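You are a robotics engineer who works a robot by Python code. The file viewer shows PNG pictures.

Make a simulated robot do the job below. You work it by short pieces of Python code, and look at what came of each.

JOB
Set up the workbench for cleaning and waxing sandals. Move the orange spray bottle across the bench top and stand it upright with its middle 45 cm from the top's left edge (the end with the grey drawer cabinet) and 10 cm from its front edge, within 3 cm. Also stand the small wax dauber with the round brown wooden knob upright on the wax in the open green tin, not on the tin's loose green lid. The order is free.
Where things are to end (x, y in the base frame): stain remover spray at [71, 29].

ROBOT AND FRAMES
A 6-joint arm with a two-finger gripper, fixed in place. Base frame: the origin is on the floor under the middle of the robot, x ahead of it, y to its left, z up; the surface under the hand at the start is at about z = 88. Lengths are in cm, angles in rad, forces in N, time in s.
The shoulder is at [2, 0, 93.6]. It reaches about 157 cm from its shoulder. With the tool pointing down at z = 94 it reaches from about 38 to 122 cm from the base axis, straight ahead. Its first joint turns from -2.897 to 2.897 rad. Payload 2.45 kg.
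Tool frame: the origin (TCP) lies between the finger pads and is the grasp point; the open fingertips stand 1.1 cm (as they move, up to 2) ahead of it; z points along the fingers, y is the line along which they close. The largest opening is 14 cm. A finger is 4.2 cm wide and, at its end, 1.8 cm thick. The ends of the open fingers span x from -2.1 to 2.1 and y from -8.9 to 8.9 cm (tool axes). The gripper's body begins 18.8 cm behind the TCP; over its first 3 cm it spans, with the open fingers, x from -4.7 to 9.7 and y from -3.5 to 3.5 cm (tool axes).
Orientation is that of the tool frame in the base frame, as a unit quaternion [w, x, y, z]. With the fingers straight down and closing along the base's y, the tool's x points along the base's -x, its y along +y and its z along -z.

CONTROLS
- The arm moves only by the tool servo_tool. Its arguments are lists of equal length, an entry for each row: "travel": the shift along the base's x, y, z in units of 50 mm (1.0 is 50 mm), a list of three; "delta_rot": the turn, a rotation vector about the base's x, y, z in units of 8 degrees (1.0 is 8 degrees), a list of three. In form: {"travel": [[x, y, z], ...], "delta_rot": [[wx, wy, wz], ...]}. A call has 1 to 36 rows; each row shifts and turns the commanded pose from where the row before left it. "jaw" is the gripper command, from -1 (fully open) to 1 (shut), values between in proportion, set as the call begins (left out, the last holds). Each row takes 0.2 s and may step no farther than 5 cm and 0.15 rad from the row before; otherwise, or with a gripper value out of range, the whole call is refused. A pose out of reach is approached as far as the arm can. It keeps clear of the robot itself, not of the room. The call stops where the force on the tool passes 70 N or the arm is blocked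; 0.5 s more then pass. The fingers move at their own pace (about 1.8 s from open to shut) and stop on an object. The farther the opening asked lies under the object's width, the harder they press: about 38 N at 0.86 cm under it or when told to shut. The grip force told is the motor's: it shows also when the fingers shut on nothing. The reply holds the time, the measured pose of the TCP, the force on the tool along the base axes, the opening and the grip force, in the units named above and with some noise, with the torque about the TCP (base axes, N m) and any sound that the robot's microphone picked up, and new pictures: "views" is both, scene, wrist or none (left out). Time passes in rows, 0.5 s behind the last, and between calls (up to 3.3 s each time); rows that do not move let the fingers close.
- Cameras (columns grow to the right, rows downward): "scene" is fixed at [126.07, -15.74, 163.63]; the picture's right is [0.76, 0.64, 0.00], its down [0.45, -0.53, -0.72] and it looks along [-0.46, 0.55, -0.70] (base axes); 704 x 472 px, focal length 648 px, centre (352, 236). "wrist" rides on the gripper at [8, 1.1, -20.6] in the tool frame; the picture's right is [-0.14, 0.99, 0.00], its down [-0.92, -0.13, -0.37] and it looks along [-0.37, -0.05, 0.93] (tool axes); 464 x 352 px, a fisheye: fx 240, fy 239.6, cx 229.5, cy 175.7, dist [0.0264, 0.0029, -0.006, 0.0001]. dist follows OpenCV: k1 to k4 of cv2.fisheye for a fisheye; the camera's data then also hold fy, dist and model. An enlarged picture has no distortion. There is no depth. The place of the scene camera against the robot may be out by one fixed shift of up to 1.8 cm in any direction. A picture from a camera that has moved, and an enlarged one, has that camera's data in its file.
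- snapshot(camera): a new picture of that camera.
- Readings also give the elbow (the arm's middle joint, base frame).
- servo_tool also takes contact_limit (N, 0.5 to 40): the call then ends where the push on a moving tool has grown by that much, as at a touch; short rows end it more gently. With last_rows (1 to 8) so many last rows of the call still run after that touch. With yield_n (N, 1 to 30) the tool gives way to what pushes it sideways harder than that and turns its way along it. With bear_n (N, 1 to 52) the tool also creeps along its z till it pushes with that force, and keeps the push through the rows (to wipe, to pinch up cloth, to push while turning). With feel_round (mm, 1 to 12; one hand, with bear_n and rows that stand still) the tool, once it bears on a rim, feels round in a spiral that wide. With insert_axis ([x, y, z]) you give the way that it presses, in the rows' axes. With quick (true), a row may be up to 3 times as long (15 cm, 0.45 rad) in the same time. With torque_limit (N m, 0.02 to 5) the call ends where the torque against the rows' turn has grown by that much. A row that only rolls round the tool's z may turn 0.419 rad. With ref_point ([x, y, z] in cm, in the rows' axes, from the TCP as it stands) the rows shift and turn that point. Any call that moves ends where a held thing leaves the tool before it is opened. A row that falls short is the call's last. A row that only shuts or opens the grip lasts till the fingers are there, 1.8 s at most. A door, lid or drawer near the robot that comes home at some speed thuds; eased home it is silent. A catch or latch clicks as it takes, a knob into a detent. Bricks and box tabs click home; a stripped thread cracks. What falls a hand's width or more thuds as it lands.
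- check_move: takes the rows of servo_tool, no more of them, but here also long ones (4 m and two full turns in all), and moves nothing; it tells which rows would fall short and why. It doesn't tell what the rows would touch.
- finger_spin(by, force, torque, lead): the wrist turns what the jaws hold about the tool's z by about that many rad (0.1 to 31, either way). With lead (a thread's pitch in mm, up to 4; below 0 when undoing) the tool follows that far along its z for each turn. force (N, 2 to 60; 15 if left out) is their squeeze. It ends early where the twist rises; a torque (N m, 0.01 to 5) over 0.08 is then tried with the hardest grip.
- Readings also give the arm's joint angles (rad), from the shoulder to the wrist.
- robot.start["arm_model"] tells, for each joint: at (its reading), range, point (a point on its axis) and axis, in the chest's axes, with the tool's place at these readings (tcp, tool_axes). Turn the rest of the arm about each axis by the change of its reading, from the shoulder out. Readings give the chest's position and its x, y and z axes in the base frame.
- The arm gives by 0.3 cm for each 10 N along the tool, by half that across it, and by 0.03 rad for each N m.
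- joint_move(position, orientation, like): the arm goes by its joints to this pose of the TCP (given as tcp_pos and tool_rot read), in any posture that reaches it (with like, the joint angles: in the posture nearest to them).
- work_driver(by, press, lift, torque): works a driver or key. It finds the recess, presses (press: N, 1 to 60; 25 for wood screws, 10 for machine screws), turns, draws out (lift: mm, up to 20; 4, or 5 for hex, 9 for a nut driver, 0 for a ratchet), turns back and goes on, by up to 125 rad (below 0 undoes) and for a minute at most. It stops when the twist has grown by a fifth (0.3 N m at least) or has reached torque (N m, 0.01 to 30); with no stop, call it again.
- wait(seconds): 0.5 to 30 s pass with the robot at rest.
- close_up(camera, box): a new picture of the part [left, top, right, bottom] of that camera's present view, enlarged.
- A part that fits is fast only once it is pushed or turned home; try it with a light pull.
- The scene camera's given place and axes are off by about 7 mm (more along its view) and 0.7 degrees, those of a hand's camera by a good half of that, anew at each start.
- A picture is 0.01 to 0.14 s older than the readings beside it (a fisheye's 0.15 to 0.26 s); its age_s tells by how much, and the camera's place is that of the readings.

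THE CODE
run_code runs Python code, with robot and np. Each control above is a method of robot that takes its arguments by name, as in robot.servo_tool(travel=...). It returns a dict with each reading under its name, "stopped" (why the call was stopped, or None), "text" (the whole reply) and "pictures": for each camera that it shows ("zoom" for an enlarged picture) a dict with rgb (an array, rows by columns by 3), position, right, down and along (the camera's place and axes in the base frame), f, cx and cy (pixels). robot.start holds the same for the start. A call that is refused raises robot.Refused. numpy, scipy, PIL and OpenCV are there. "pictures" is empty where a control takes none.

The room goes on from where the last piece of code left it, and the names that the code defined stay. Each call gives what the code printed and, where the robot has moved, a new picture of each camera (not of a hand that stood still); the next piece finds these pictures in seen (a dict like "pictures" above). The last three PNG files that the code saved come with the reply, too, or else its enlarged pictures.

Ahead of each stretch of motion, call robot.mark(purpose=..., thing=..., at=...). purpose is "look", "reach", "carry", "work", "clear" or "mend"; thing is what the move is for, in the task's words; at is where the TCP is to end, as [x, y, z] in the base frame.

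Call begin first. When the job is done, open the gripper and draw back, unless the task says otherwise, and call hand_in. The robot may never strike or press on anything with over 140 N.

Request:
begin()

```text
The code runs in /workdir/runs/start0.
time: 0.0
tcp_pos: [76.95, 27.88, 117.12]
tool_rot: [0.0, -0.001, 1.0, 0.0]
ft_force: [0.2, 1.1, 0.7]
moment: [0.0, -0.02, 0.0]
opening: 14.0
gripper_force: 0.0
joint angles: [-0.358, 0.304, 0.0, 1.532, 0.0, 1.306, 0.358]
elbow: [25.81, 9.11, 159.14]
chest position: [-0.04, -0.02, 93.63]
chest axes: [[1.0, 0.0, -0.0001], [0.0, 1.0, -0.0001], [0.0001, 0.0001, 1.0]]
at 0 s; pictures: scene, wrist
```

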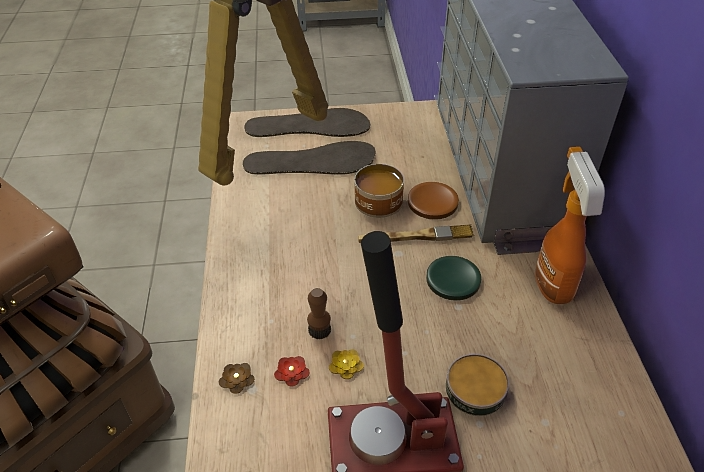

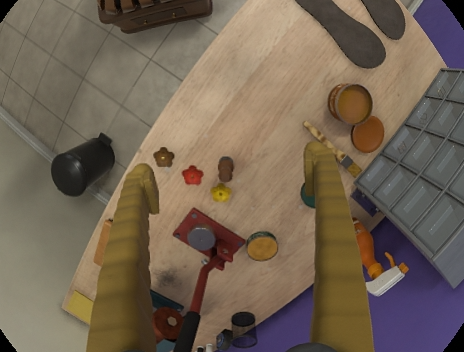

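```python
import numpy as np, cv2
from PIL import Image
S=robot.start
print({k:(v if k not in('pictures',) else None) for k,v in S.items()})
for c,p in S['pictures'].items():
    print(c,{k:v for k,v in p.items() if k!='rgb'})
sc=S['pictures']['scene']; wr=S['pictures']['wrist']
Image.fromarray(sc['rgb']).resize((1408,944),Image.LANCZOS).save('a.png')
Image.fromarray(wr['rgb']).resize((1392,1056),Image.LANCZOS).save('b.png')
```

```text
{'stopped': None, 'text': 'time: 0.0\ntcp_pos: [76.95, 27.88, 117.12]\ntool_rot: [0.0, -0.001, 1.0, 0.0]\nft_force: [0.2, 1.1, 0.7]\nmoment: [0.0, -0.02, 0.0]\nopening: 14.0\ngripper_force: 0.0\njoint angles: [-0.358, 0.304, 0.0, 1.532, 0.0, 1.306, 0.358]\nelbow: [25.81, 9.11, 159.14]\nchest position: [-0.04, -0.02, 93.63]\nchest axes: [[1.0, 0.0, -0.0001], [0.0, 1.0, -0.0001], [0.0001, 0.0001, 1.0]]', 'time': 0.0, 'tcp_pos': [76.95, 27.88, 117.12], 'tool_rot': [0.0, -0.001, 1.0, 0.0], 'ft_force': [0.2, 1.1, 0.7], 'moment': [0.0, -0.02, 0.0], 'opening': 14.0, 'gripper_force': 0.0, 'joint angles': [-0.358, 0.304, 0.0, 1.532, 0.0, 1.306, 0.358], 'elbow': [25.81, 9.11, 159.14], 'chest position': [-0.04, -0.02, 93.63], 'chest axes': [[1.0, 0.0, -0.0001], [0.0, 1.0, -0.0001], [0.0001, 0.0001, 1.0]], 'pictures': None, 'arm_model': {'at': [-0.35692, 0.30351, 0.0, 1.53222, -0.00017, 1.30551, 0.35692], 'range': [[-2.86234, 2.86234], [-1.46608, 2.05949], [0.0, 0.0], [0.03491, 2.56563], [-2.86234, 2.86234], [-2.00713, 2.00713], [-3.00197, 3.00197]], 'point': [[1.99, 0.0, -21.69], [1.99, -0.01, 0.03], [7.87, 2.19, 20.07], [25.89, 8.91, 65.39], [42.99, 15.28, 65.42], [76.81, 27.9, 55.63], [76.81, 27.9, 48.63]], 'axis': [[0.0001, 0.0001, -1.0], [-0.3495, 0.9369, 0.0], [0.0, 0.0, 0.0], [-0.3495, 0.9369, 0.0], [0.9043, 0.3373, -0.2618], [-0.3495, 0.9369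, -0.0002], [0.0004, -0.0001, -1.0]], 'slides': [False, False, False, False, False, False, False], 'tcp': [76.82, 27.9, 23.63], 'tool_axes': [[-1.0, -0.0001, -0.0004], [-0.0001, 1.0, -0.0001], [0.0004, -0.0001, -1.0]]}}
scene {'position': array([126.07, -15.74, 163.63]), 'right': array([0.7644, 0.6447, 0.    ]), 'down': array([ 0.4495, -0.533 , -0.7168]), 'along': array([-0.4622,  0.548 , -0.6972]), 'f': 648.4, 'cx': 352.0, 'cy': 236.0, 'age_s': 0.034}
wrist {'position': array([ 69.02,  28.83, 137.83]), 'right': array([ 1.378e-01,  9.905e-01, -3.000e-04]), 'down': array([ 0.9206, -0.128 ,  0.3689]), 'along': array([ 0.3653, -0.0511, -0.9295]), 'f': 240.0, 'cx': 229.5, 'cy': 175.7, 'fy': 239.6, 'dist': array([ 0.0264,  0.0029, -0.006 ,  0.0001]), 'model': 'fisheye', 'age_s': 0.235}
at 0 s; pictures: a.png, b.png
```

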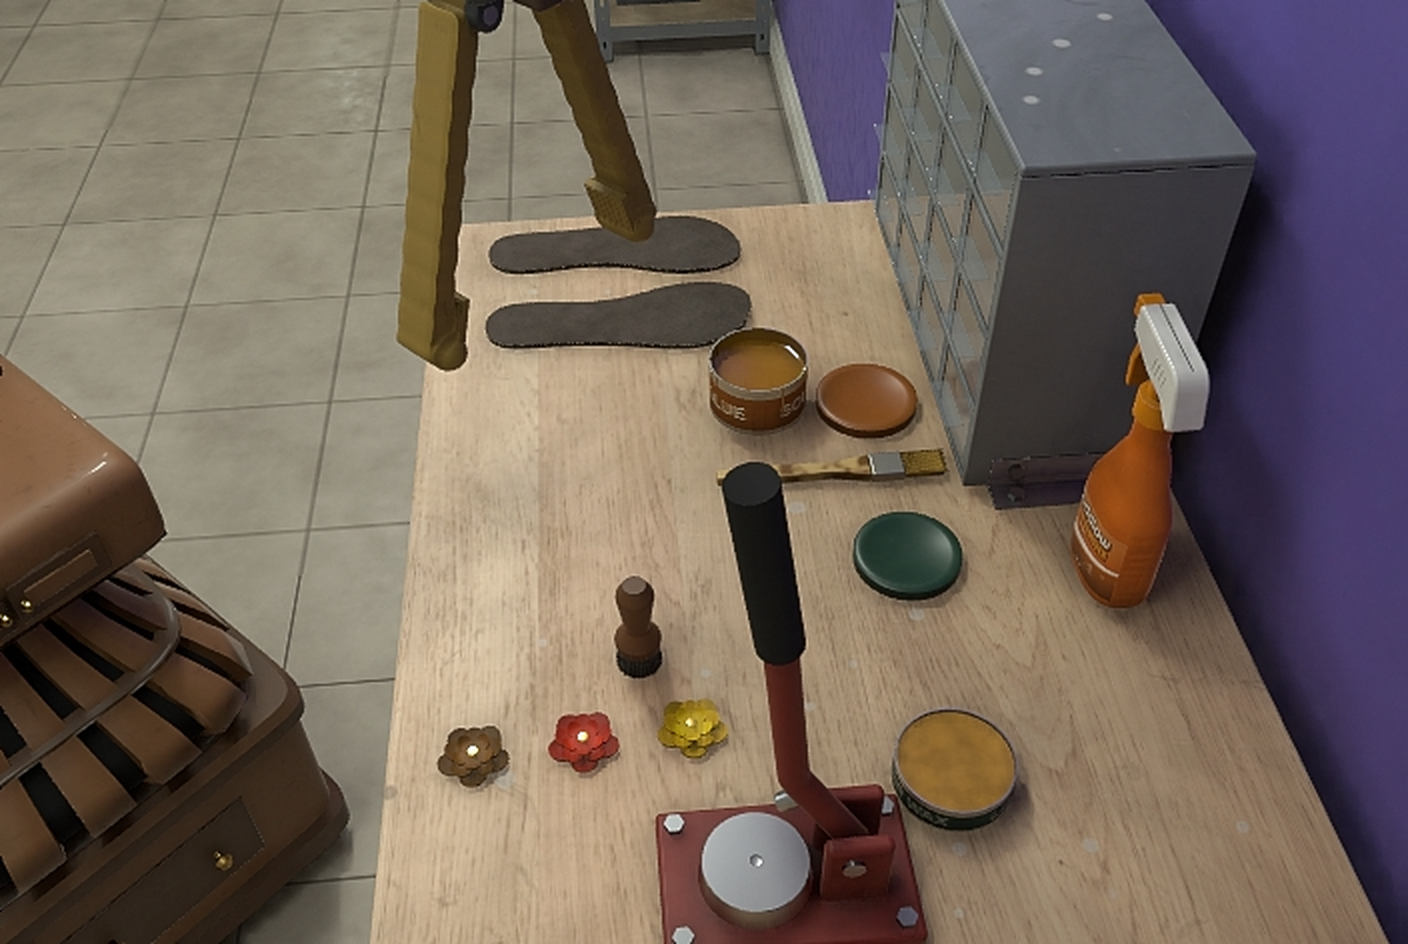

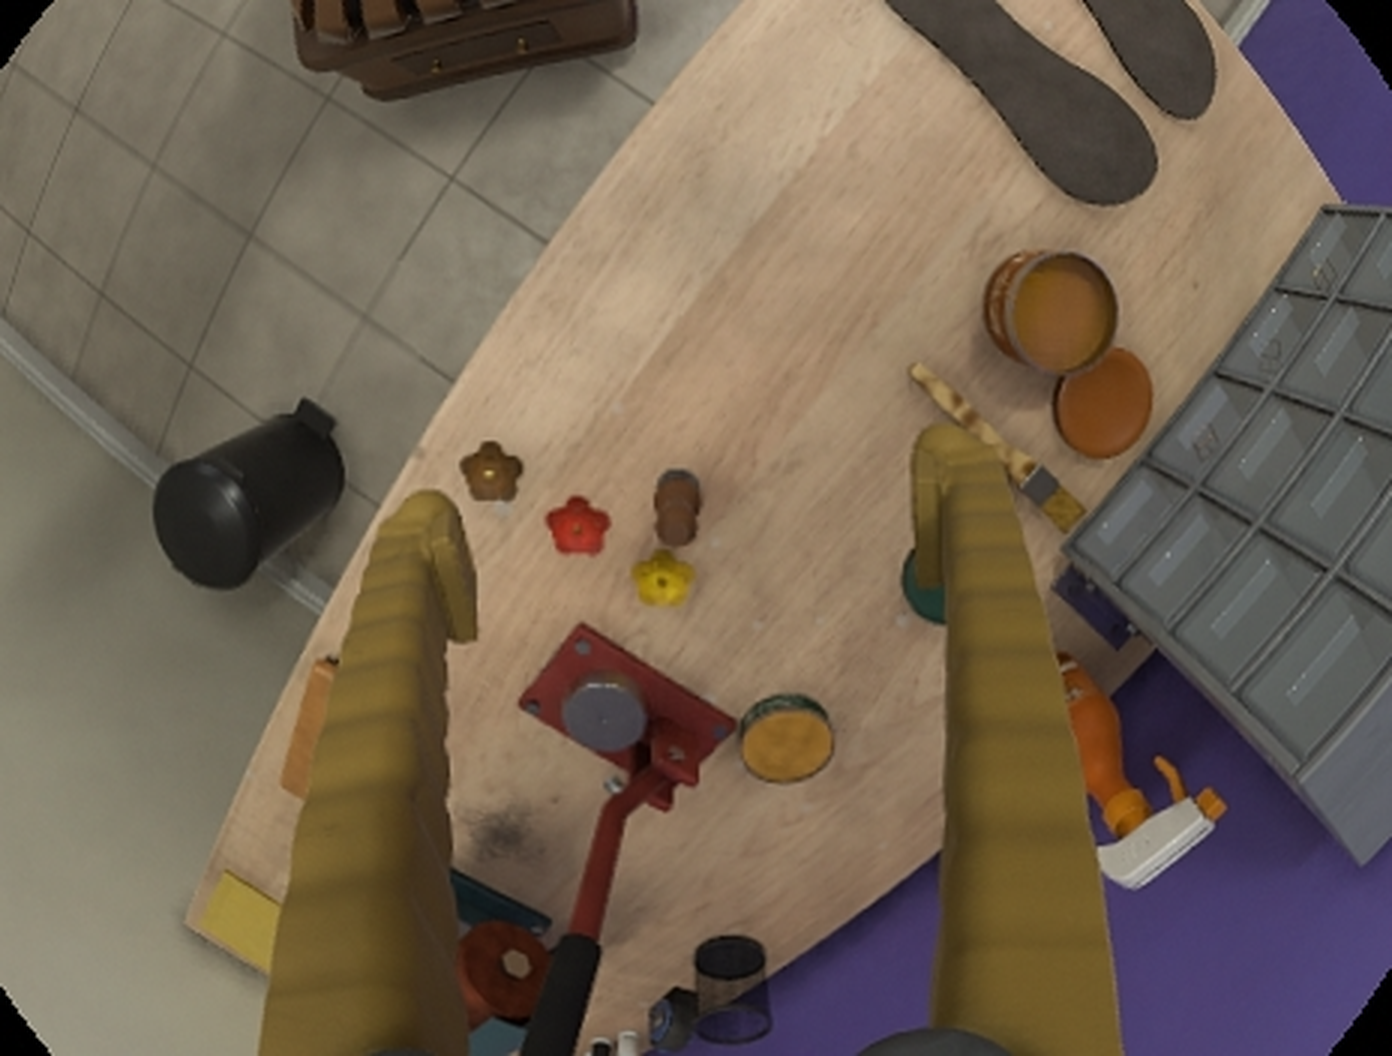

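```python
def ray(p,u,v):
    if p.get('model')=='fisheye':
        K=np.array([[p['f'],0,p['cx']],[0,p['fy'],p['cy']],[0,0,1]])
        x,y=cv2.fisheye.undistortPoints(np.array([[[u,v]]],float),K,np.array(p['dist'],float))[0,0]
    else:
        x=(u-p['cx'])/p['f']; y=(v-p['cy'])/p.get('fy',p['f'])
    d=x*np.array(p['right'])+y*np.array(p['down'])+np.array(p['along'])
    return np.array(p['position'],float),d/np.linalg.norm(d)
def onz(p,u,v,z):
    o,d=ray(p,u,v); return o+d*(z-o[2])/d[2]
def tri(*rs):
    A=np.zeros((3,3));b=np.zeros(3)
    for o,d in rs:
        M=np.eye(3)-np.outer(d,d);A+=M;b+=M@o
    X=np.linalg.solve(A,b)
    return X,[round(np.linalg.norm(np.cross(X-o,d)),2) for o,d in rs]
def proj(p,X):
    v=np.array(X,float)-p['position']; c=np.array([v@p['right'],v@p['down'],v@p['along']])
    if p.get('model')=='fisheye':
        r=np.hypot(c[0],c[1]);t=np.arctan2(r,c[2]);k=p['dist']
        td=t*(1+k[0]*t**2+k[1]*t**4+k[2]*t**6+k[3]*t**8)
        return np.array([p['cx']+p['f']*td*c[0]/r,p['cy']+p['fy']*td*c[1]/r])
    return np.array([p['cx']+p['f']*c[0]/c[2],p['cy']+p['f']*c[1]/c[2]])
np.set_printoptions(precision=2,suppress=True)
pairs={'brownfl':((473,750),(488,473)),'redfl':((583,737),(577,529)),'yelfl':((690,722),(662,582)),
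'anvil':((756,860),(603,718)),'bolt1':((674,823),(583,648)),'bolt2':((683,936),(532,707)),
'wax':((954,761),(787,745)),'daubtop':((635,585),(677,529)),'glue':((758,360),(1062,313)),'gluelid':((866,396),(1104,403)),
'cabcorner':((1022,169),(1363,866)),'cabfoot':((966,484),(1062,547)),'nozzle':((1151,298),(1220,805)),'brushend':((720,477),(912,368))}
for k,(a,b) in pairs.items():
    ra=ray(sc,(a[0]+.5)/2-.5,(a[1]+.5)/2-.5); rb=ray(wr,(b[0]+.5)/3-.5,(b[1]+.5)/3-.5)
    print(k,*tri(ra,rb))
z1=robot.close_up(camera='scene',box=[480,130,680,320])['pictures']['zoom']
z2=robot.close_up(camera='wrist',box=[330,195,440,310])['pictures']['zoom']
z3=robot.close_up(camera='scene',box=[280,270,380,360])['pictures']['zoom']
for z in(z1,z2,z3):print({k:v for k,v in z.items() if k!='rgb'},z['rgb'].shape)
```

```text
brownfl [81.95 12.24 88.96] [np.float64(0.02), np.float64(0.02)]
redfl [87.05 17.86 89.06] [np.float64(0.12), np.float64(0.12)]
yelfl [91.98 23.39 89.36] [np.float64(0.17), np.float64(0.17)]
anvil [102.5   17.15  91.36] [np.float64(0.04), np.float64(0.04)]
bolt1 [96.52 16.5  90.04] [np.float64(0.15), np.float64(0.15)]
bolt2 [101.8   11.1   89.92] [np.float64(0.03), np.float64(0.03)]
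wax [107.8   31.49  90.73] [np.float64(0.12), np.float64(0.12)]
daubtop [85.12 25.67 96.53] [np.float64(0.14), np.float64(0.14)]
glue [74.61 52.38 94.05] [np.float64(0.07), np.float64(0.07)]
gluelid [82.02 58.09 90.32] [np.float64(0.01), np.float64(0.01)]
cabcorner [ 94.52  54.03 122.21] [np.float64(2.59), np.float64(2.59)]
cabfoot [93.88 55.53 89.15] [np.float64(0.0), np.float64(0.0)]
nozzle [103.24  58.38 110.83] [np.float64(0.08), np.float64(0.08)]
brushend [78.27 43.   89.52] [np.float64(0.07), np.float64(0.07)]
{'position': array([126.07, -15.74, 163.63]), 'right': array([0.76, 0.64, 0.  ]), 'down': array([ 0.45, -0.53, -0.72]), 'along': array([-0.46,  0.55, -0.7 ]), 'f': 1610.8, 'cx': -170.4, 'cy': 263.3, 'age_s': 0.034} (472, 704, 3)
{'position': array([ 69.02,  28.83, 137.83]), 'right': array([ 0.14,  0.99, -0.  ]), 'down': array([ 0.92, -0.13,  0.37]), 'along': array([ 0.37, -0.05, -0.93]), 'f': 505.6, 'cx': -224.6, 'cy': -9.7, 'age_s': 0.235} (464, 464, 3)
{'position': array([126.07, -15.74, 163.63]), 'right': array([0.76, 0.64, 0.  ]), 'down': array([ 0.45, -0.53, -0.72]), 'along': array([-0.46,  0.55, -0.7 ]), 'f': 3400.5, 'cx': 467.4, 'cy': -178.3, 'age_s': 0.034} (472, 704, 3)
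at 0 s; pictures: 002_zoom.png, 003_zoom.png, 004_zoom.png
```

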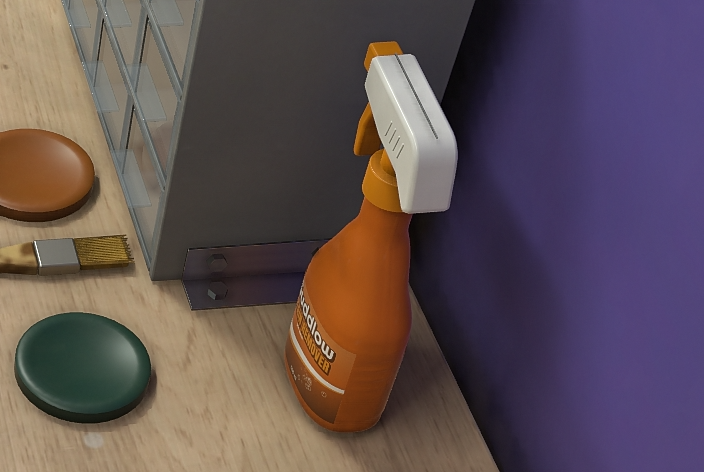

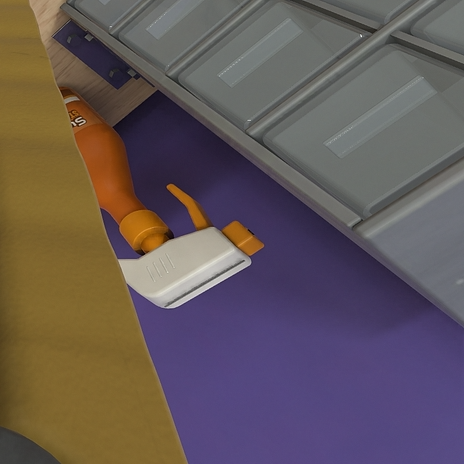

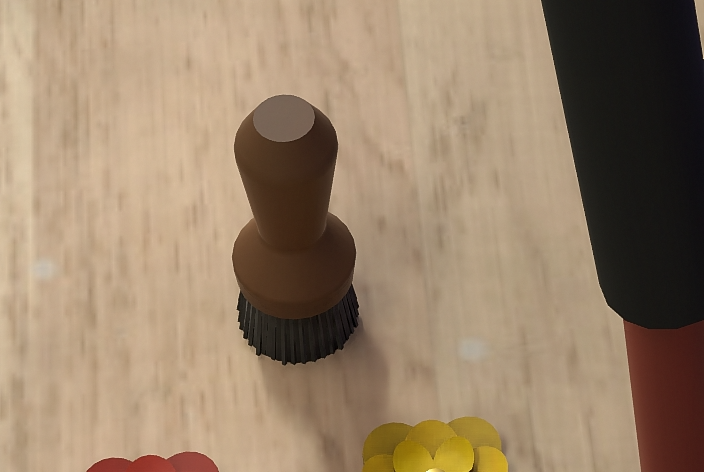

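```python
def projN(p,X):
    v=X-p['position']; c=np.stack([v@p['right'],v@p['down'],v@p['along']],-1)
    if p.get('model')=='fisheye':
        r=np.hypot(c[...,0],c[...,1]);t=np.arctan2(r,c[...,2]);k=p['dist']
        td=t*(1+k[0]*t**2+k[1]*t**4+k[2]*t**6+k[3]*t**8)
        return p['cx']+p['f']*td*c[...,0]/r,p['cy']+p['fy']*td*c[...,1]/r
    return p['cx']+p['f']*c[...,0]/c[...,2],p['cy']+p['f']*c[...,1]/c[...,2]
def top(p,z,x0=20,x1=140,y0=-10,y1=100,s=9,name='t.png'):
    xs=np.arange(x0,x1,1/s);ys=np.arange(y1,y0,-1/s)
    X,Y=np.meshgrid(xs,ys);u,v=projN(p,np.stack([X,Y,np.full_like(X,z)],-1))
    im=cv2.remap(p['rgb'],u.astype('f4'),v.astype('f4'),cv2.INTER_CUBIC).copy()
    for x in range(x0,x1,10):
        cv2.line(im,(int((x-x0)*s),0),(int((x-x0)*s),im.shape[0]),(0,255,255),1);cv2.putText(im,str(x),(int((x-x0)*s)+2,12),0,.45,(255,255,0),1)
    for y in range(y0,y1,10):
        cv2.line(im,(0,int((y1-y)*s)),(im.shape[1],int((y1-y)*s)),(0,255,255),1);cv2.putText(im,str(y),(2,int((y1-y)*s)-2),0,.45,(255,255,0),1)
    cv2.circle(im,(int((71-x0)*s),int((y1-29)*s)),int(3*s),(255,0,0),1)
    Image.fromarray(im).save(name)
top(sc,88.5,name='t1.png');top(wr,88.5,name='t2.png')
for k,(a,b) in {'noztop':((384,42),(260,248)),'seamfront':((397,55),(245,261)),'seamback':((438,139),(165,305)),'trigtip':((357,154),(169,186)),'collar':((385,180),(143,227)),'bolt':((217,264),(73,41))}.items():
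    print(k,*tri(ray(z1,*a),ray(z2,*b)))
print('lever grip bottom',tri(ray(sc,389,323),ray(wr,193,313)))
print('lever bend',tri(ray(sc,397,390),ray(wr,205,269)))
for z in (110,115,120,125): print(z,onz(sc,376,241,z))
for z in (115,118,120,122,125): print('cab',z,onz(sc,511,84,z),onz(sc,627,77,z))
```

```text
noztop [103.25  58.22 111.37] [np.float64(0.22), np.float64(0.22)]
seamfront [104.36  57.42 111.44] [np.float64(0.17), np.float64(0.17)]
seamback [108.95  52.92 110.91] [np.float64(0.17), np.float64(0.17)]
trigtip [103.96  57.   104.51] [np.float64(0.16), np.float64(0.16)]
collar [106.65  54.31 105.9 ] [np.float64(0.17), np.float64(0.17)]
bolt [97.28 56.27 91.53] [np.float64(0.48), np.float64(0.48)]
lever grip bottom (array([103.05,  17.59, 112.47]), [np.float64(0.23), np.float64(0.23)])
lever bend (array([104.05,  18.53, 100.22]), [np.float64(0.2), np.float64(0.2)])
110 [ 93.22  27.59 110.  ]
115 [ 96.28  23.55 115.  ]
120 [ 99.35  19.51 120.  ]
125 [102.41  15.47 125.  ]
cab 115 [ 91.14  60.63 115.  ] [102.92  73.06 115.  ]
cab 118 [ 93.29  55.92 118.  ] [104.35  67.58 118.  ]
cab 120 [ 94.73  52.78 120.  ] [105.3   63.93 120.  ]
cab 122 [ 96.16  49.64 122.  ] [106.25  60.28 122.  ]
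cab 125 [ 98.32  44.93 125.  ] [107.68  54.8  125.  ]
at 0 s; pictures: t1.png, t2.png
```

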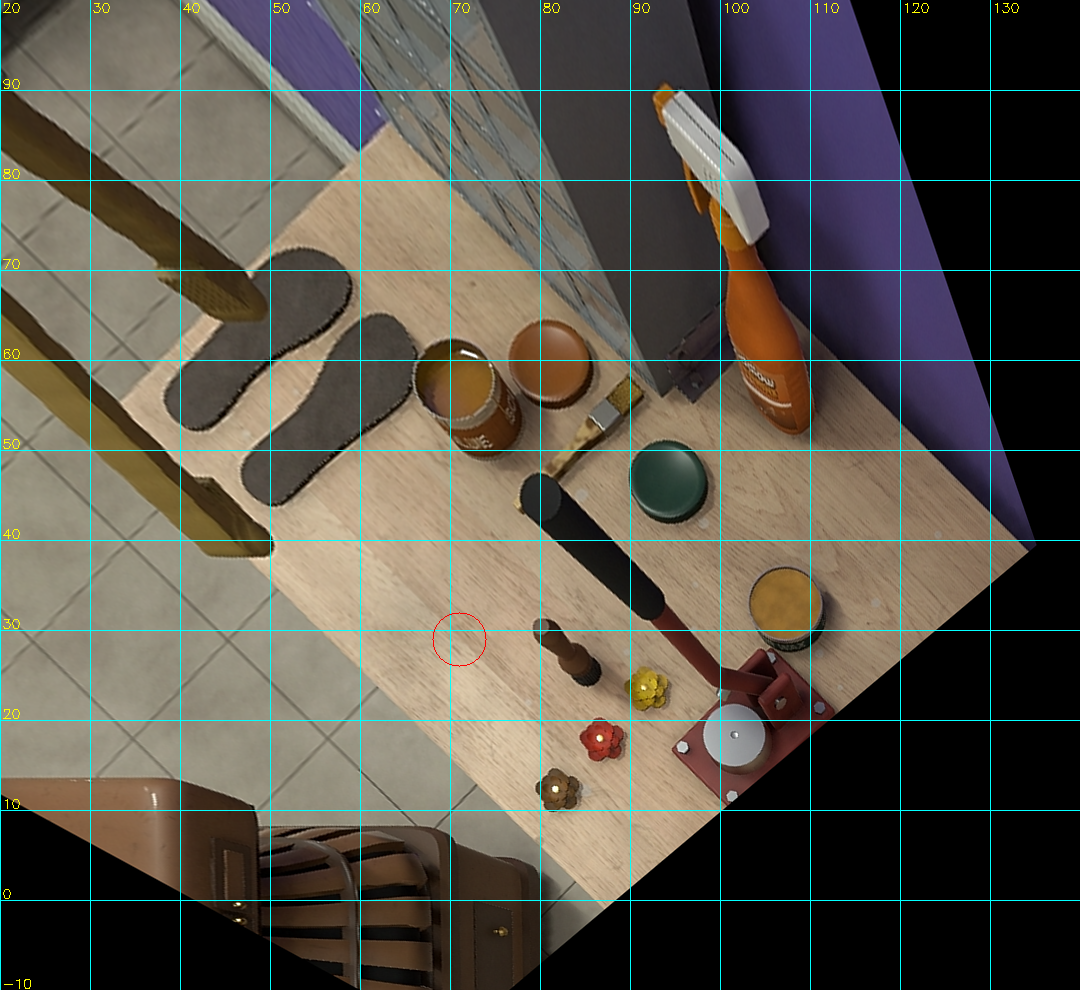

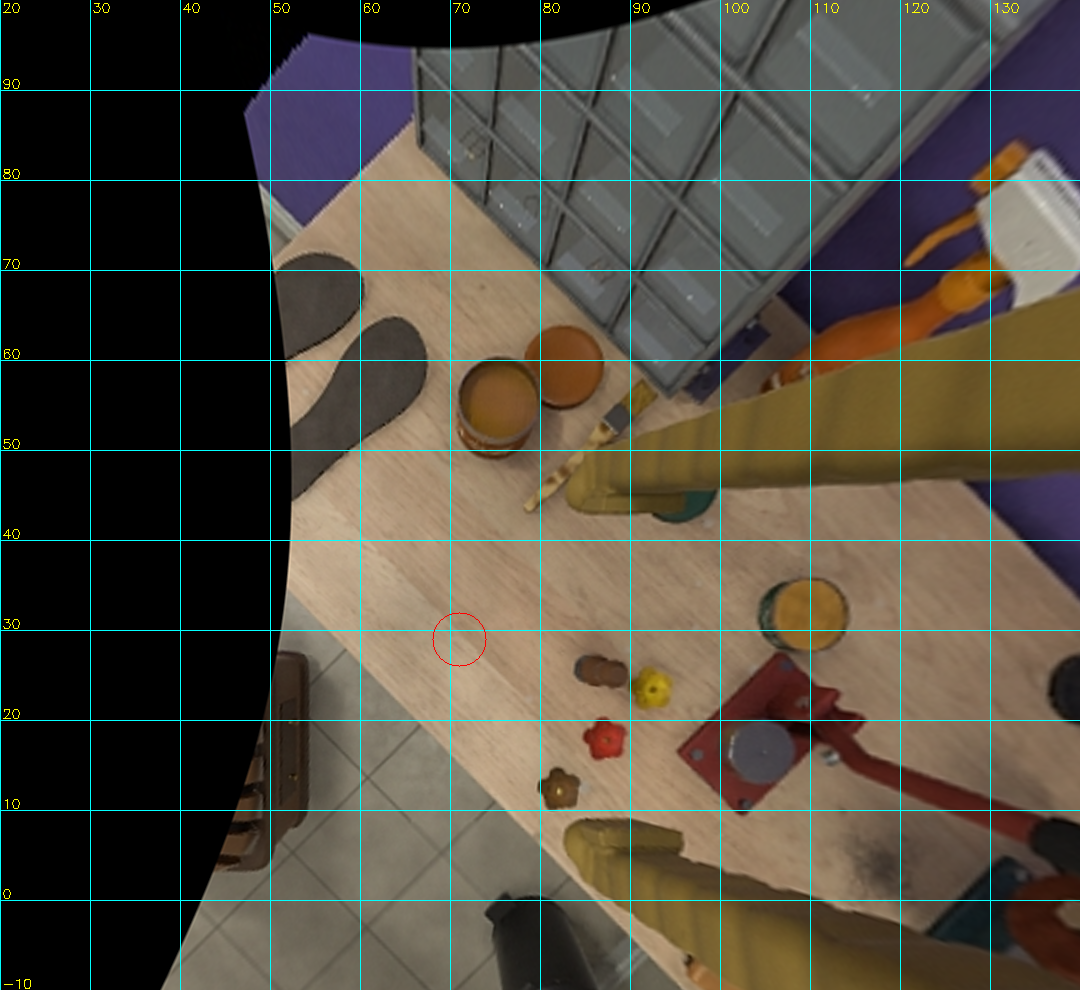

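```python
z4=robot.close_up(camera='scene',box=[150,0,400,200])['pictures']['zoom']
z5=robot.close_up(camera='scene',box=[425,340,535,425])['pictures']['zoom']
z6=robot.close_up(camera='wrist',box=[180,145,305,270])['pictures']['zoom']
```

```text
at 0 s; pictures: 005_zoom.png, 006_zoom.png, 007_zoom.png
```

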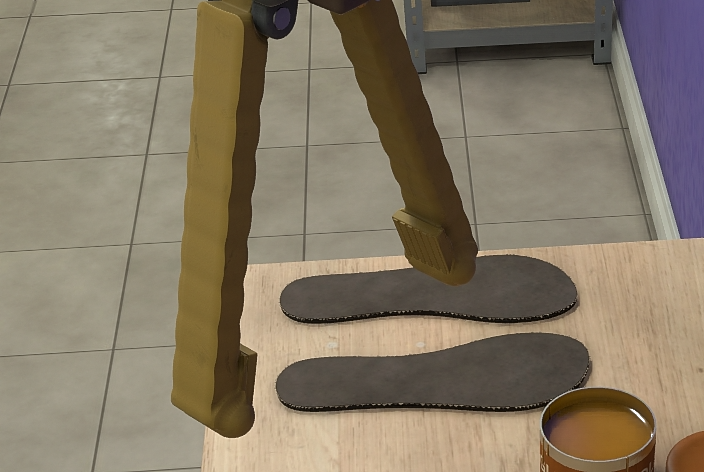

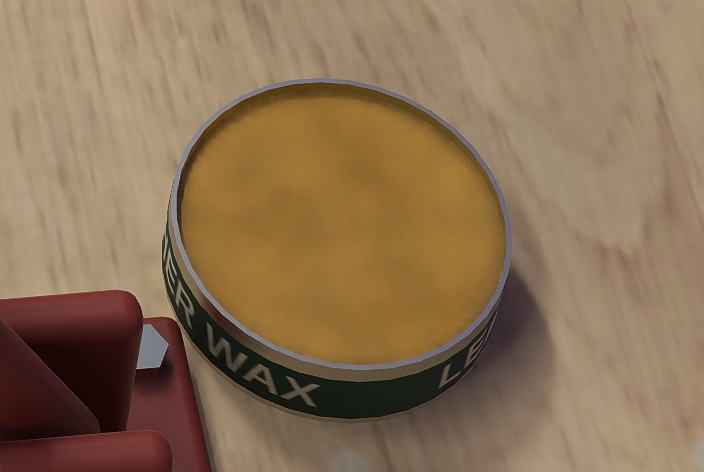

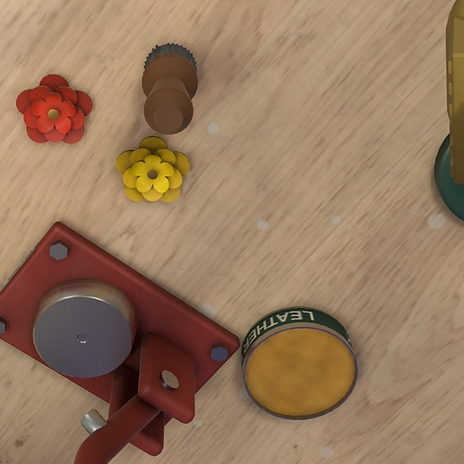

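```python
z7=robot.close_up(camera='wrist',box=[200,145,250,195])['pictures']['zoom']
print('daub top',*tri(ray(z3,284,118),ray(z6,168,117)))
print('tin rim',*tri(ray(z5,341,224),ray(z6,299,371)))
for z in (88,88.5,89):
    print(z,'daub foot',onz(z3,298,316,z),onz(z6,171,68,z))
a=onz(z5,169,215,91);b=onz(z5,512,240,91);print(np.linalg.norm(a-b))
U=np.array([.712,-.703,0]);V=np.array([.703,.712,0]);U/=np.linalg.norm(U);V/=np.linalg.norm(V)
z8=robot.close_up(camera='scene',box=[510,190,620,312])['pictures']['zoom']
z9=robot.close_up(camera='wrist',box=[345,205,410,285])['pictures']['zoom']
Image.fromarray(z7['rgb']).resize((928,928),Image.LANCZOS).save('a.png')
Image.fromarray(z8['rgb']).resize((1408,944),Image.LANCZOS).save('b.png')
Image.fromarray(z9['rgb']).resize((928,928),Image.LANCZOS).save('c.png')
```

```text
daub top [85.31 25.59 96.74] [np.float64(0.26), np.float64(0.26)]
tin rim [107.97  31.56  90.81] [np.float64(0.14), np.float64(0.14)]
88 daub foot [85.02 25.63 88.  ] [85.67 25.83 88.  ]
88.5 daub foot [85.29 25.36 88.5 ] [85.5  25.86 88.5 ]
89 daub foot [85.57 25.09 89.  ] [85.33 25.89 89.  ]
8.002853982788897
at 0 s; pictures: a.png, b.png, c.png
```

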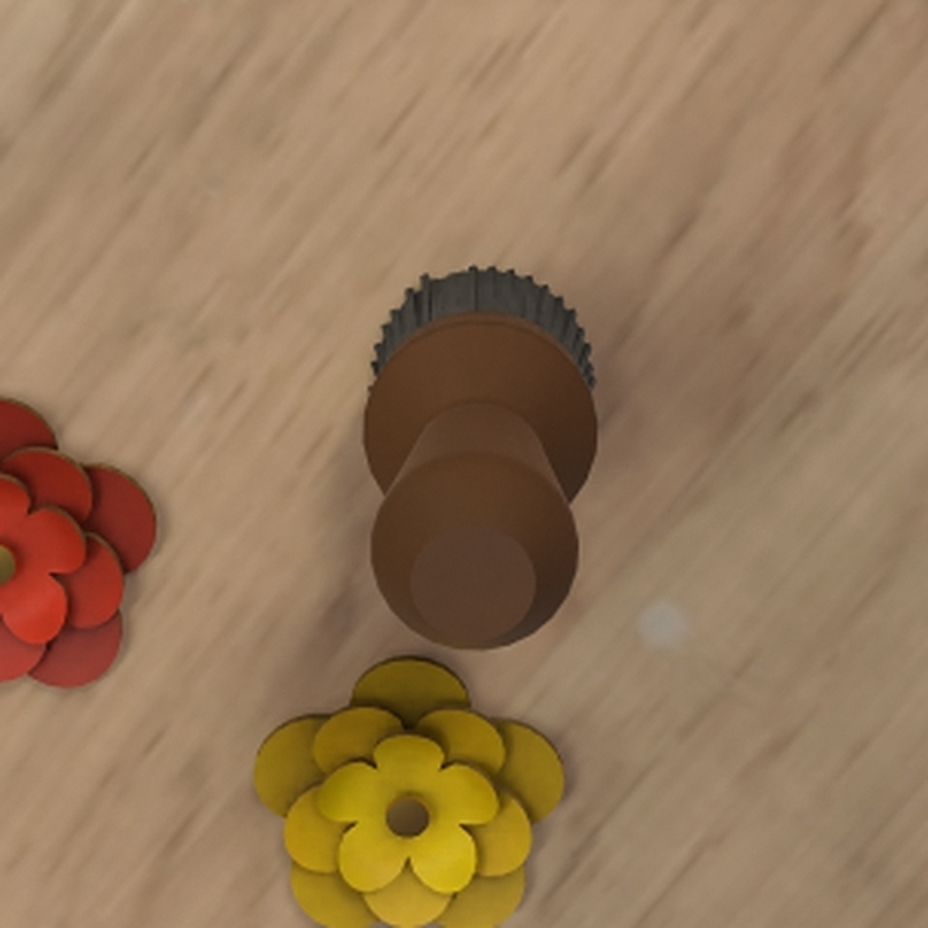

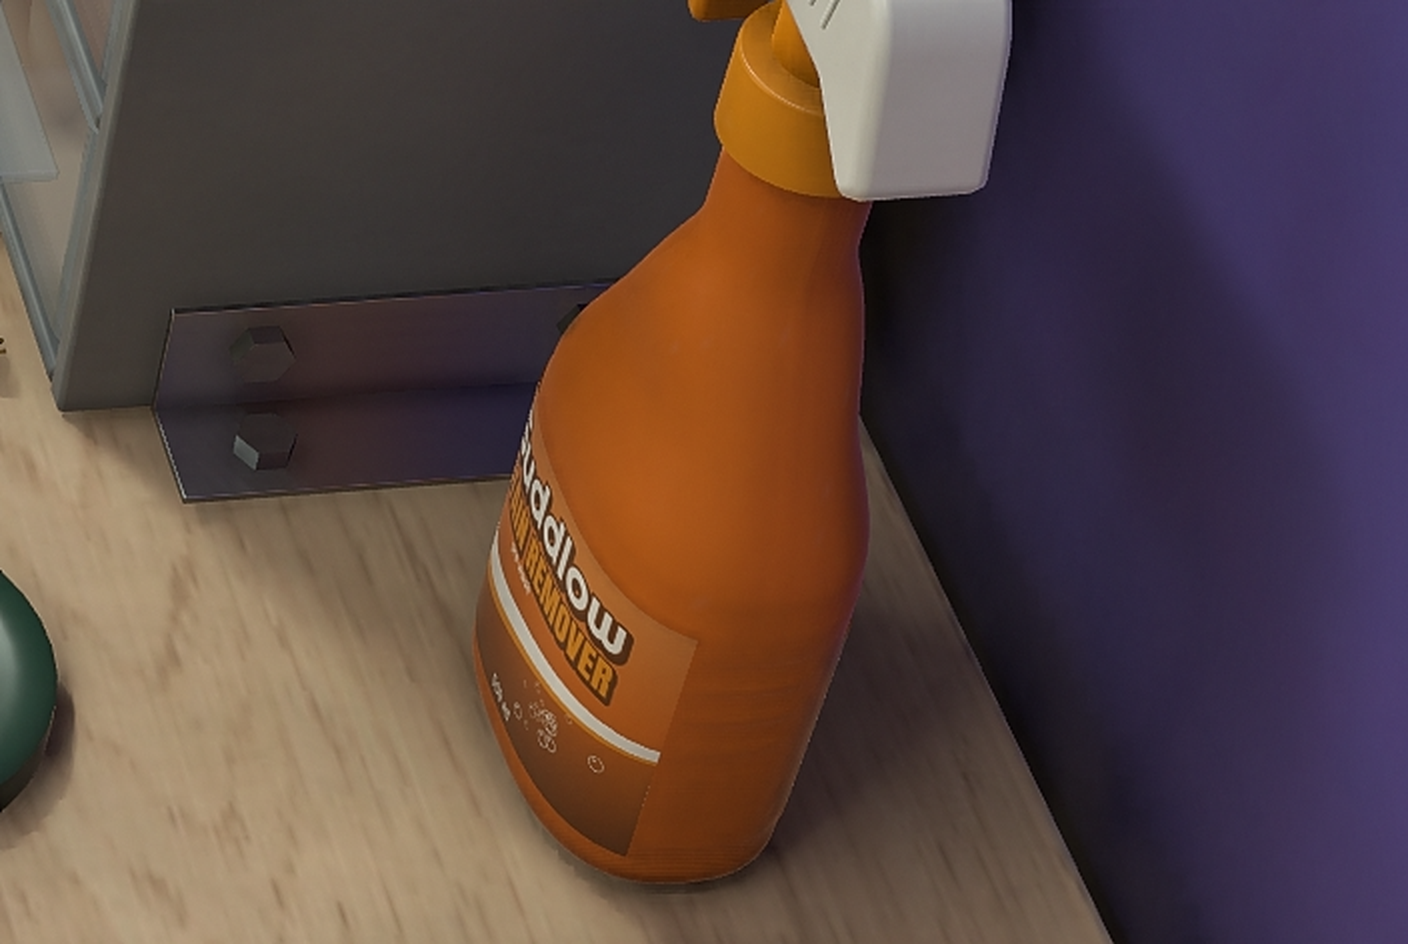

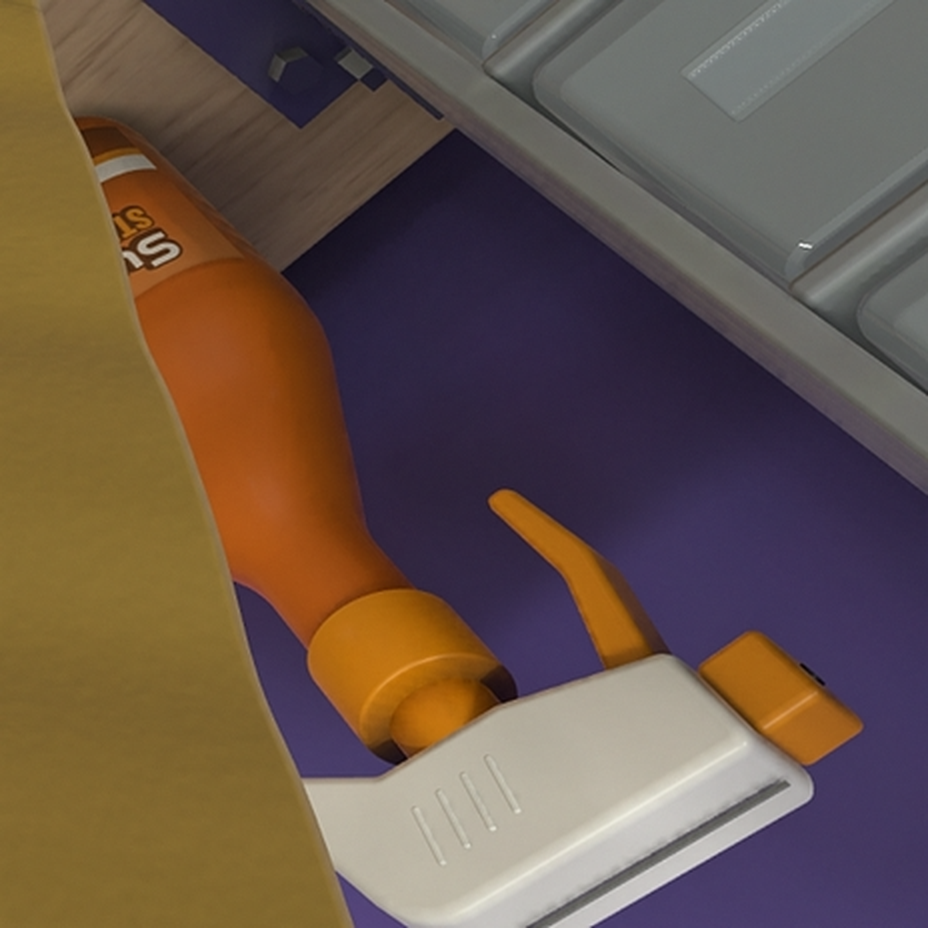

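```python
from scipy.spatial.transform import Rotation as Ro, Slerp
from scipy.interpolate import PchipInterpolator
last=S
def rot(r): q=r['tool_rot']; return Ro.from_quat([q[1],q[2],q[3],q[0]])
R0=Ro.from_quat([0,1,0,0])
def jaw(o): return float(1-o/7)
def plan(wps,n,start=None):
    P=[np.array(last['tcp_pos'],float) if start is None else np.array(start[0],float)]+[np.array(w[0],float) for w in wps]
    Rs=[rot(last) if start is None else start[1]]+[w[1] for w in wps]
    d=[0]+[max(np.linalg.norm(P[i+1]-P[i]),25*(Rs[i+1]*Rs[i].inv()).magnitude(),1e-3) for i in range(len(wps))]
    s=np.cumsum(d);s/=s[-1]
    t=(np.arange(n)+.5)/n; w=np.minimum(1,np.minimum(t,1-t)/.25); w=np.sin(w*np.pi/2)
    ss=np.clip(np.r_[0,np.cumsum(w)/w.sum()],0,1)
    pp=PchipInterpolator(s,np.array(P))(ss)
    rv=PchipInterpolator(s,np.array([(r*Rs[0].inv()).as_rotvec() for r in Rs]))(ss)
    rr=[Ro.from_rotvec(v)*Rs[0] for v in rv]
    tr=(np.diff(pp,axis=0)/5).tolist()
    dr=[((rr[i+1]*rr[i].inv()).as_rotvec()/np.radians(8)).tolist() for i in range(n)]
    return dict(travel=tr,delta_rot=dr),pp,rr
def go(wps,n,**k):
    global last
    rows,_,_=plan(wps,n); last=robot.servo_tool(**rows,**k); print(last['text'],'\nstopped',last['stopped']); return last
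def grip(j,n=1,**k):
    global last
    last=robot.servo_tool(travel=[[0,0,0]]*n,delta_rot=[[0,0,0]]*n,jaw=j,**k); print(last['text']); return last
print('daub top',*tri(ray(z3,284,118),ray(z7,473/2,582/2)))
robot.mark(purpose='reach',thing='wax dauber',at=[85.3,25.7,95.3])
go([([85.3,25.7,102],R0)],9,jaw=jaw(6.5))
w1=robot.snapshot(camera='wrist')['pictures']['wrist']
c=proj(w1,[85.3,25.7,94]);print(c)
za=robot.close_up(camera='wrist',box=[int(c[0]-60),int(c[1]-60),int(c[0]+60),int(c[1]+60)])['pictures']['zoom']
zb=robot.close_up(camera='scene',box=[240,190,400,350])['pictures']['zoom']
Image.fromarray(za['rgb']).resize((928,928),Image.LANCZOS).save('a.png')
Image.fromarray(zb['rgb']).resize((1408,944),Image.LANCZOS).save('b.png')
```

```text
daub top [85.35 25.57 96.8 ] [np.float64(0.27), np.float64(0.27)]
time: 2.4
tcp_pos: [85.14, 25.77, 101.96]
tool_rot: [0.001, -0.001, 1.0, -0.001]
ft_force: [0.4, 0.1, 0.1]
moment: [0.0, 0.02, -0.01]
opening: 6.51
gripper_force: 0.1
joint angles: [-0.302, 0.464, 0.0, 1.566, -0.002, 1.11, 0.302]
elbow: [36.2, 10.6, 154.27]
joints allow a turn about the tool's z of: [2.618, -3.316]
chest position: [-0.04, -0.02, 93.63]
chest axes: [[1.0, 0.0, -0.0001], [0.0, 1.0, -0.0001], [0.0001, 0.0001, 1.0]] 
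stopped None
[229.54 150.61]
at 2 s; pictures: scene, wrist, a.png, b.png
```

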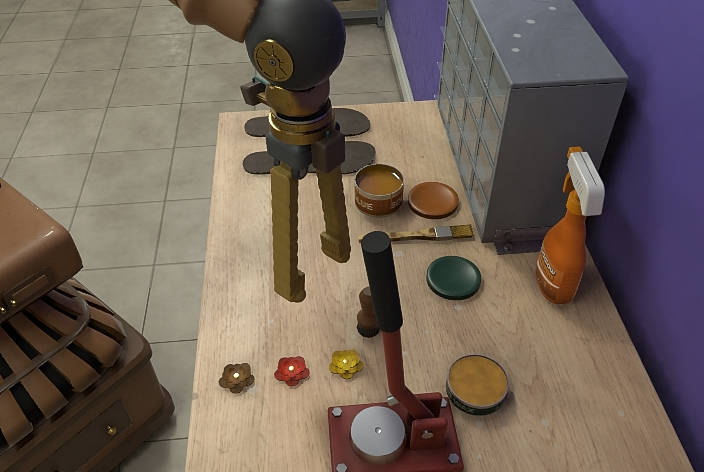

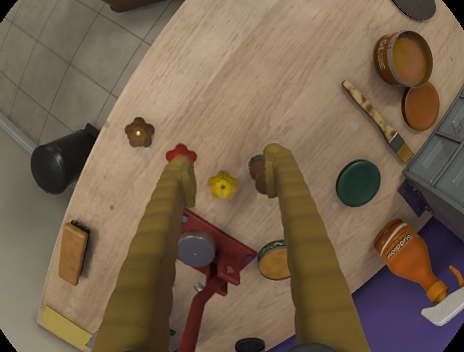

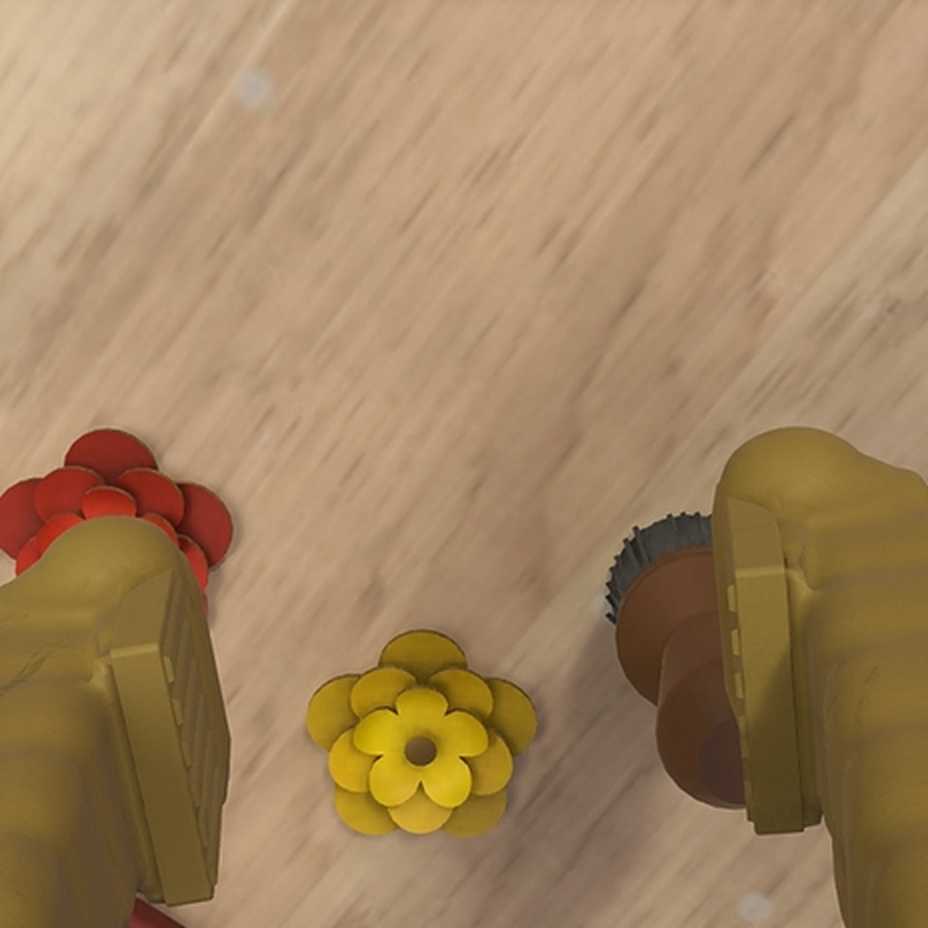

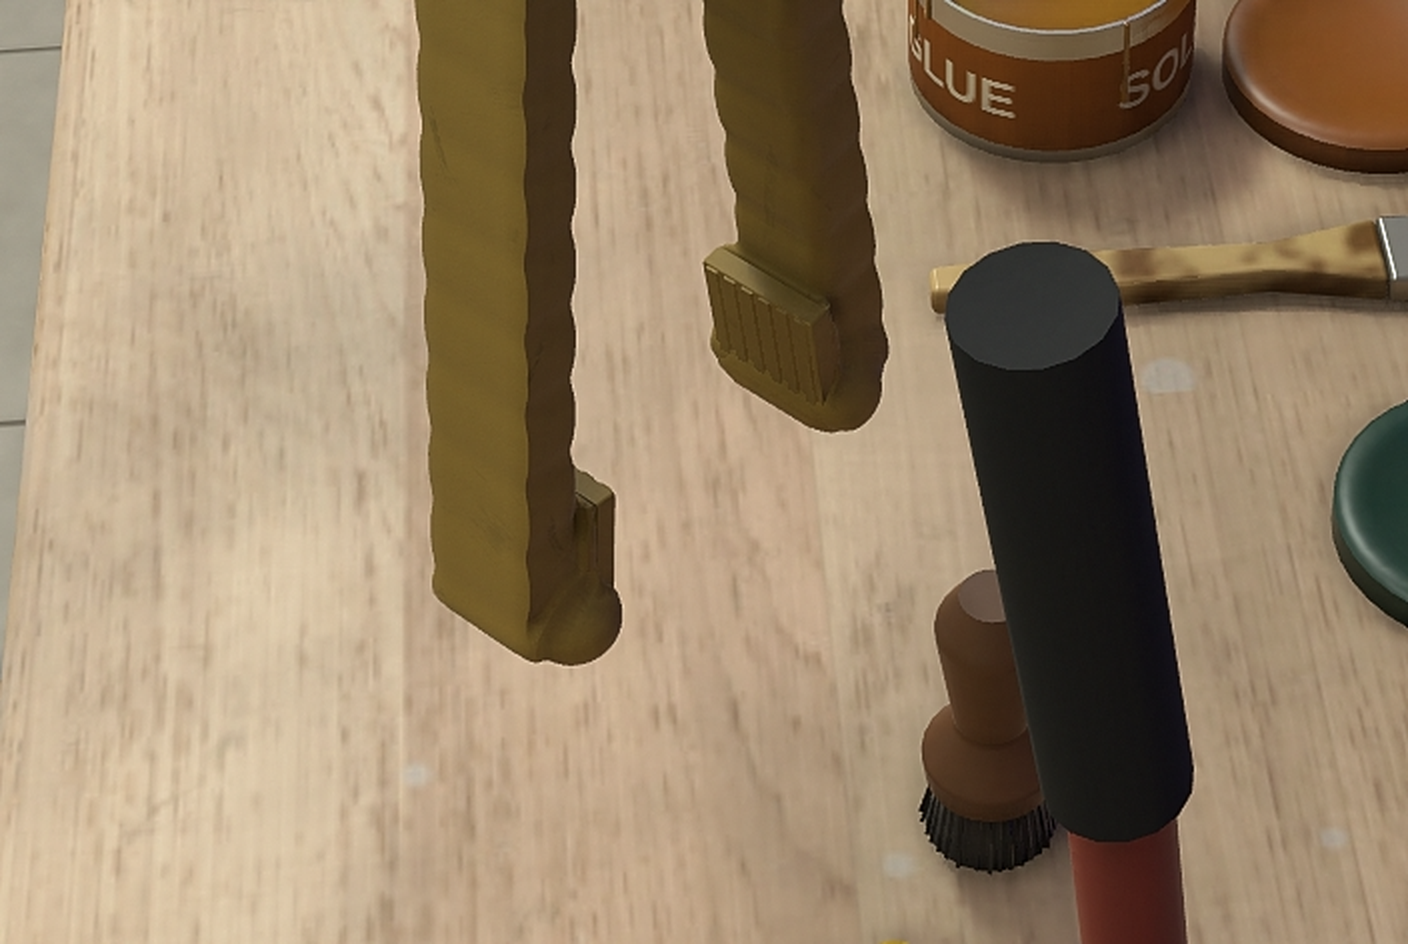

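```python
s1=robot.snapshot(camera='scene')['pictures']['scene']
d=np.abs(s1['rgb'].astype(int)-sc['rgb'].astype(int)).sum(2)
Image.fromarray(np.clip(d*2,0,255).astype('u1')).save('c.png')
zc=robot.close_up(camera='wrist',box=[235,145,295,205])['pictures']['zoom']
zd=robot.close_up(camera='scene',box=[320,275,420,350])['pictures']['zoom']
Image.fromarray(zc['rgb']).resize((928,928),Image.LANCZOS).save('a.png')
Image.fromarray(zd['rgb']).resize((1408,944),Image.LANCZOS).save('b.png')
print(tri(ray(za,738/2,757/2),ray(zb,992/2,596/2)))
print(onz(zb,992/2,596/2,96.8),onz(z3,284,118,96.8))
print('lever top',tri(ray(zb,1033/2,305/2),(np.array([103.05,17.59,112.47]),np.array([-1,-.94,12.25])/12.33)))
```

```text
(array([90.1 , 29.92, 96.41]), [np.float64(0.39), np.float64(0.39)])
[90.43 30.06 96.8 ] [85.23 25.33 96.8 ]
lever top (array([101.92,  16.53, 123.83]), [np.float64(0.27), np.float64(0.27)])
at 2 s; pictures: c.png, a.png, b.png
```

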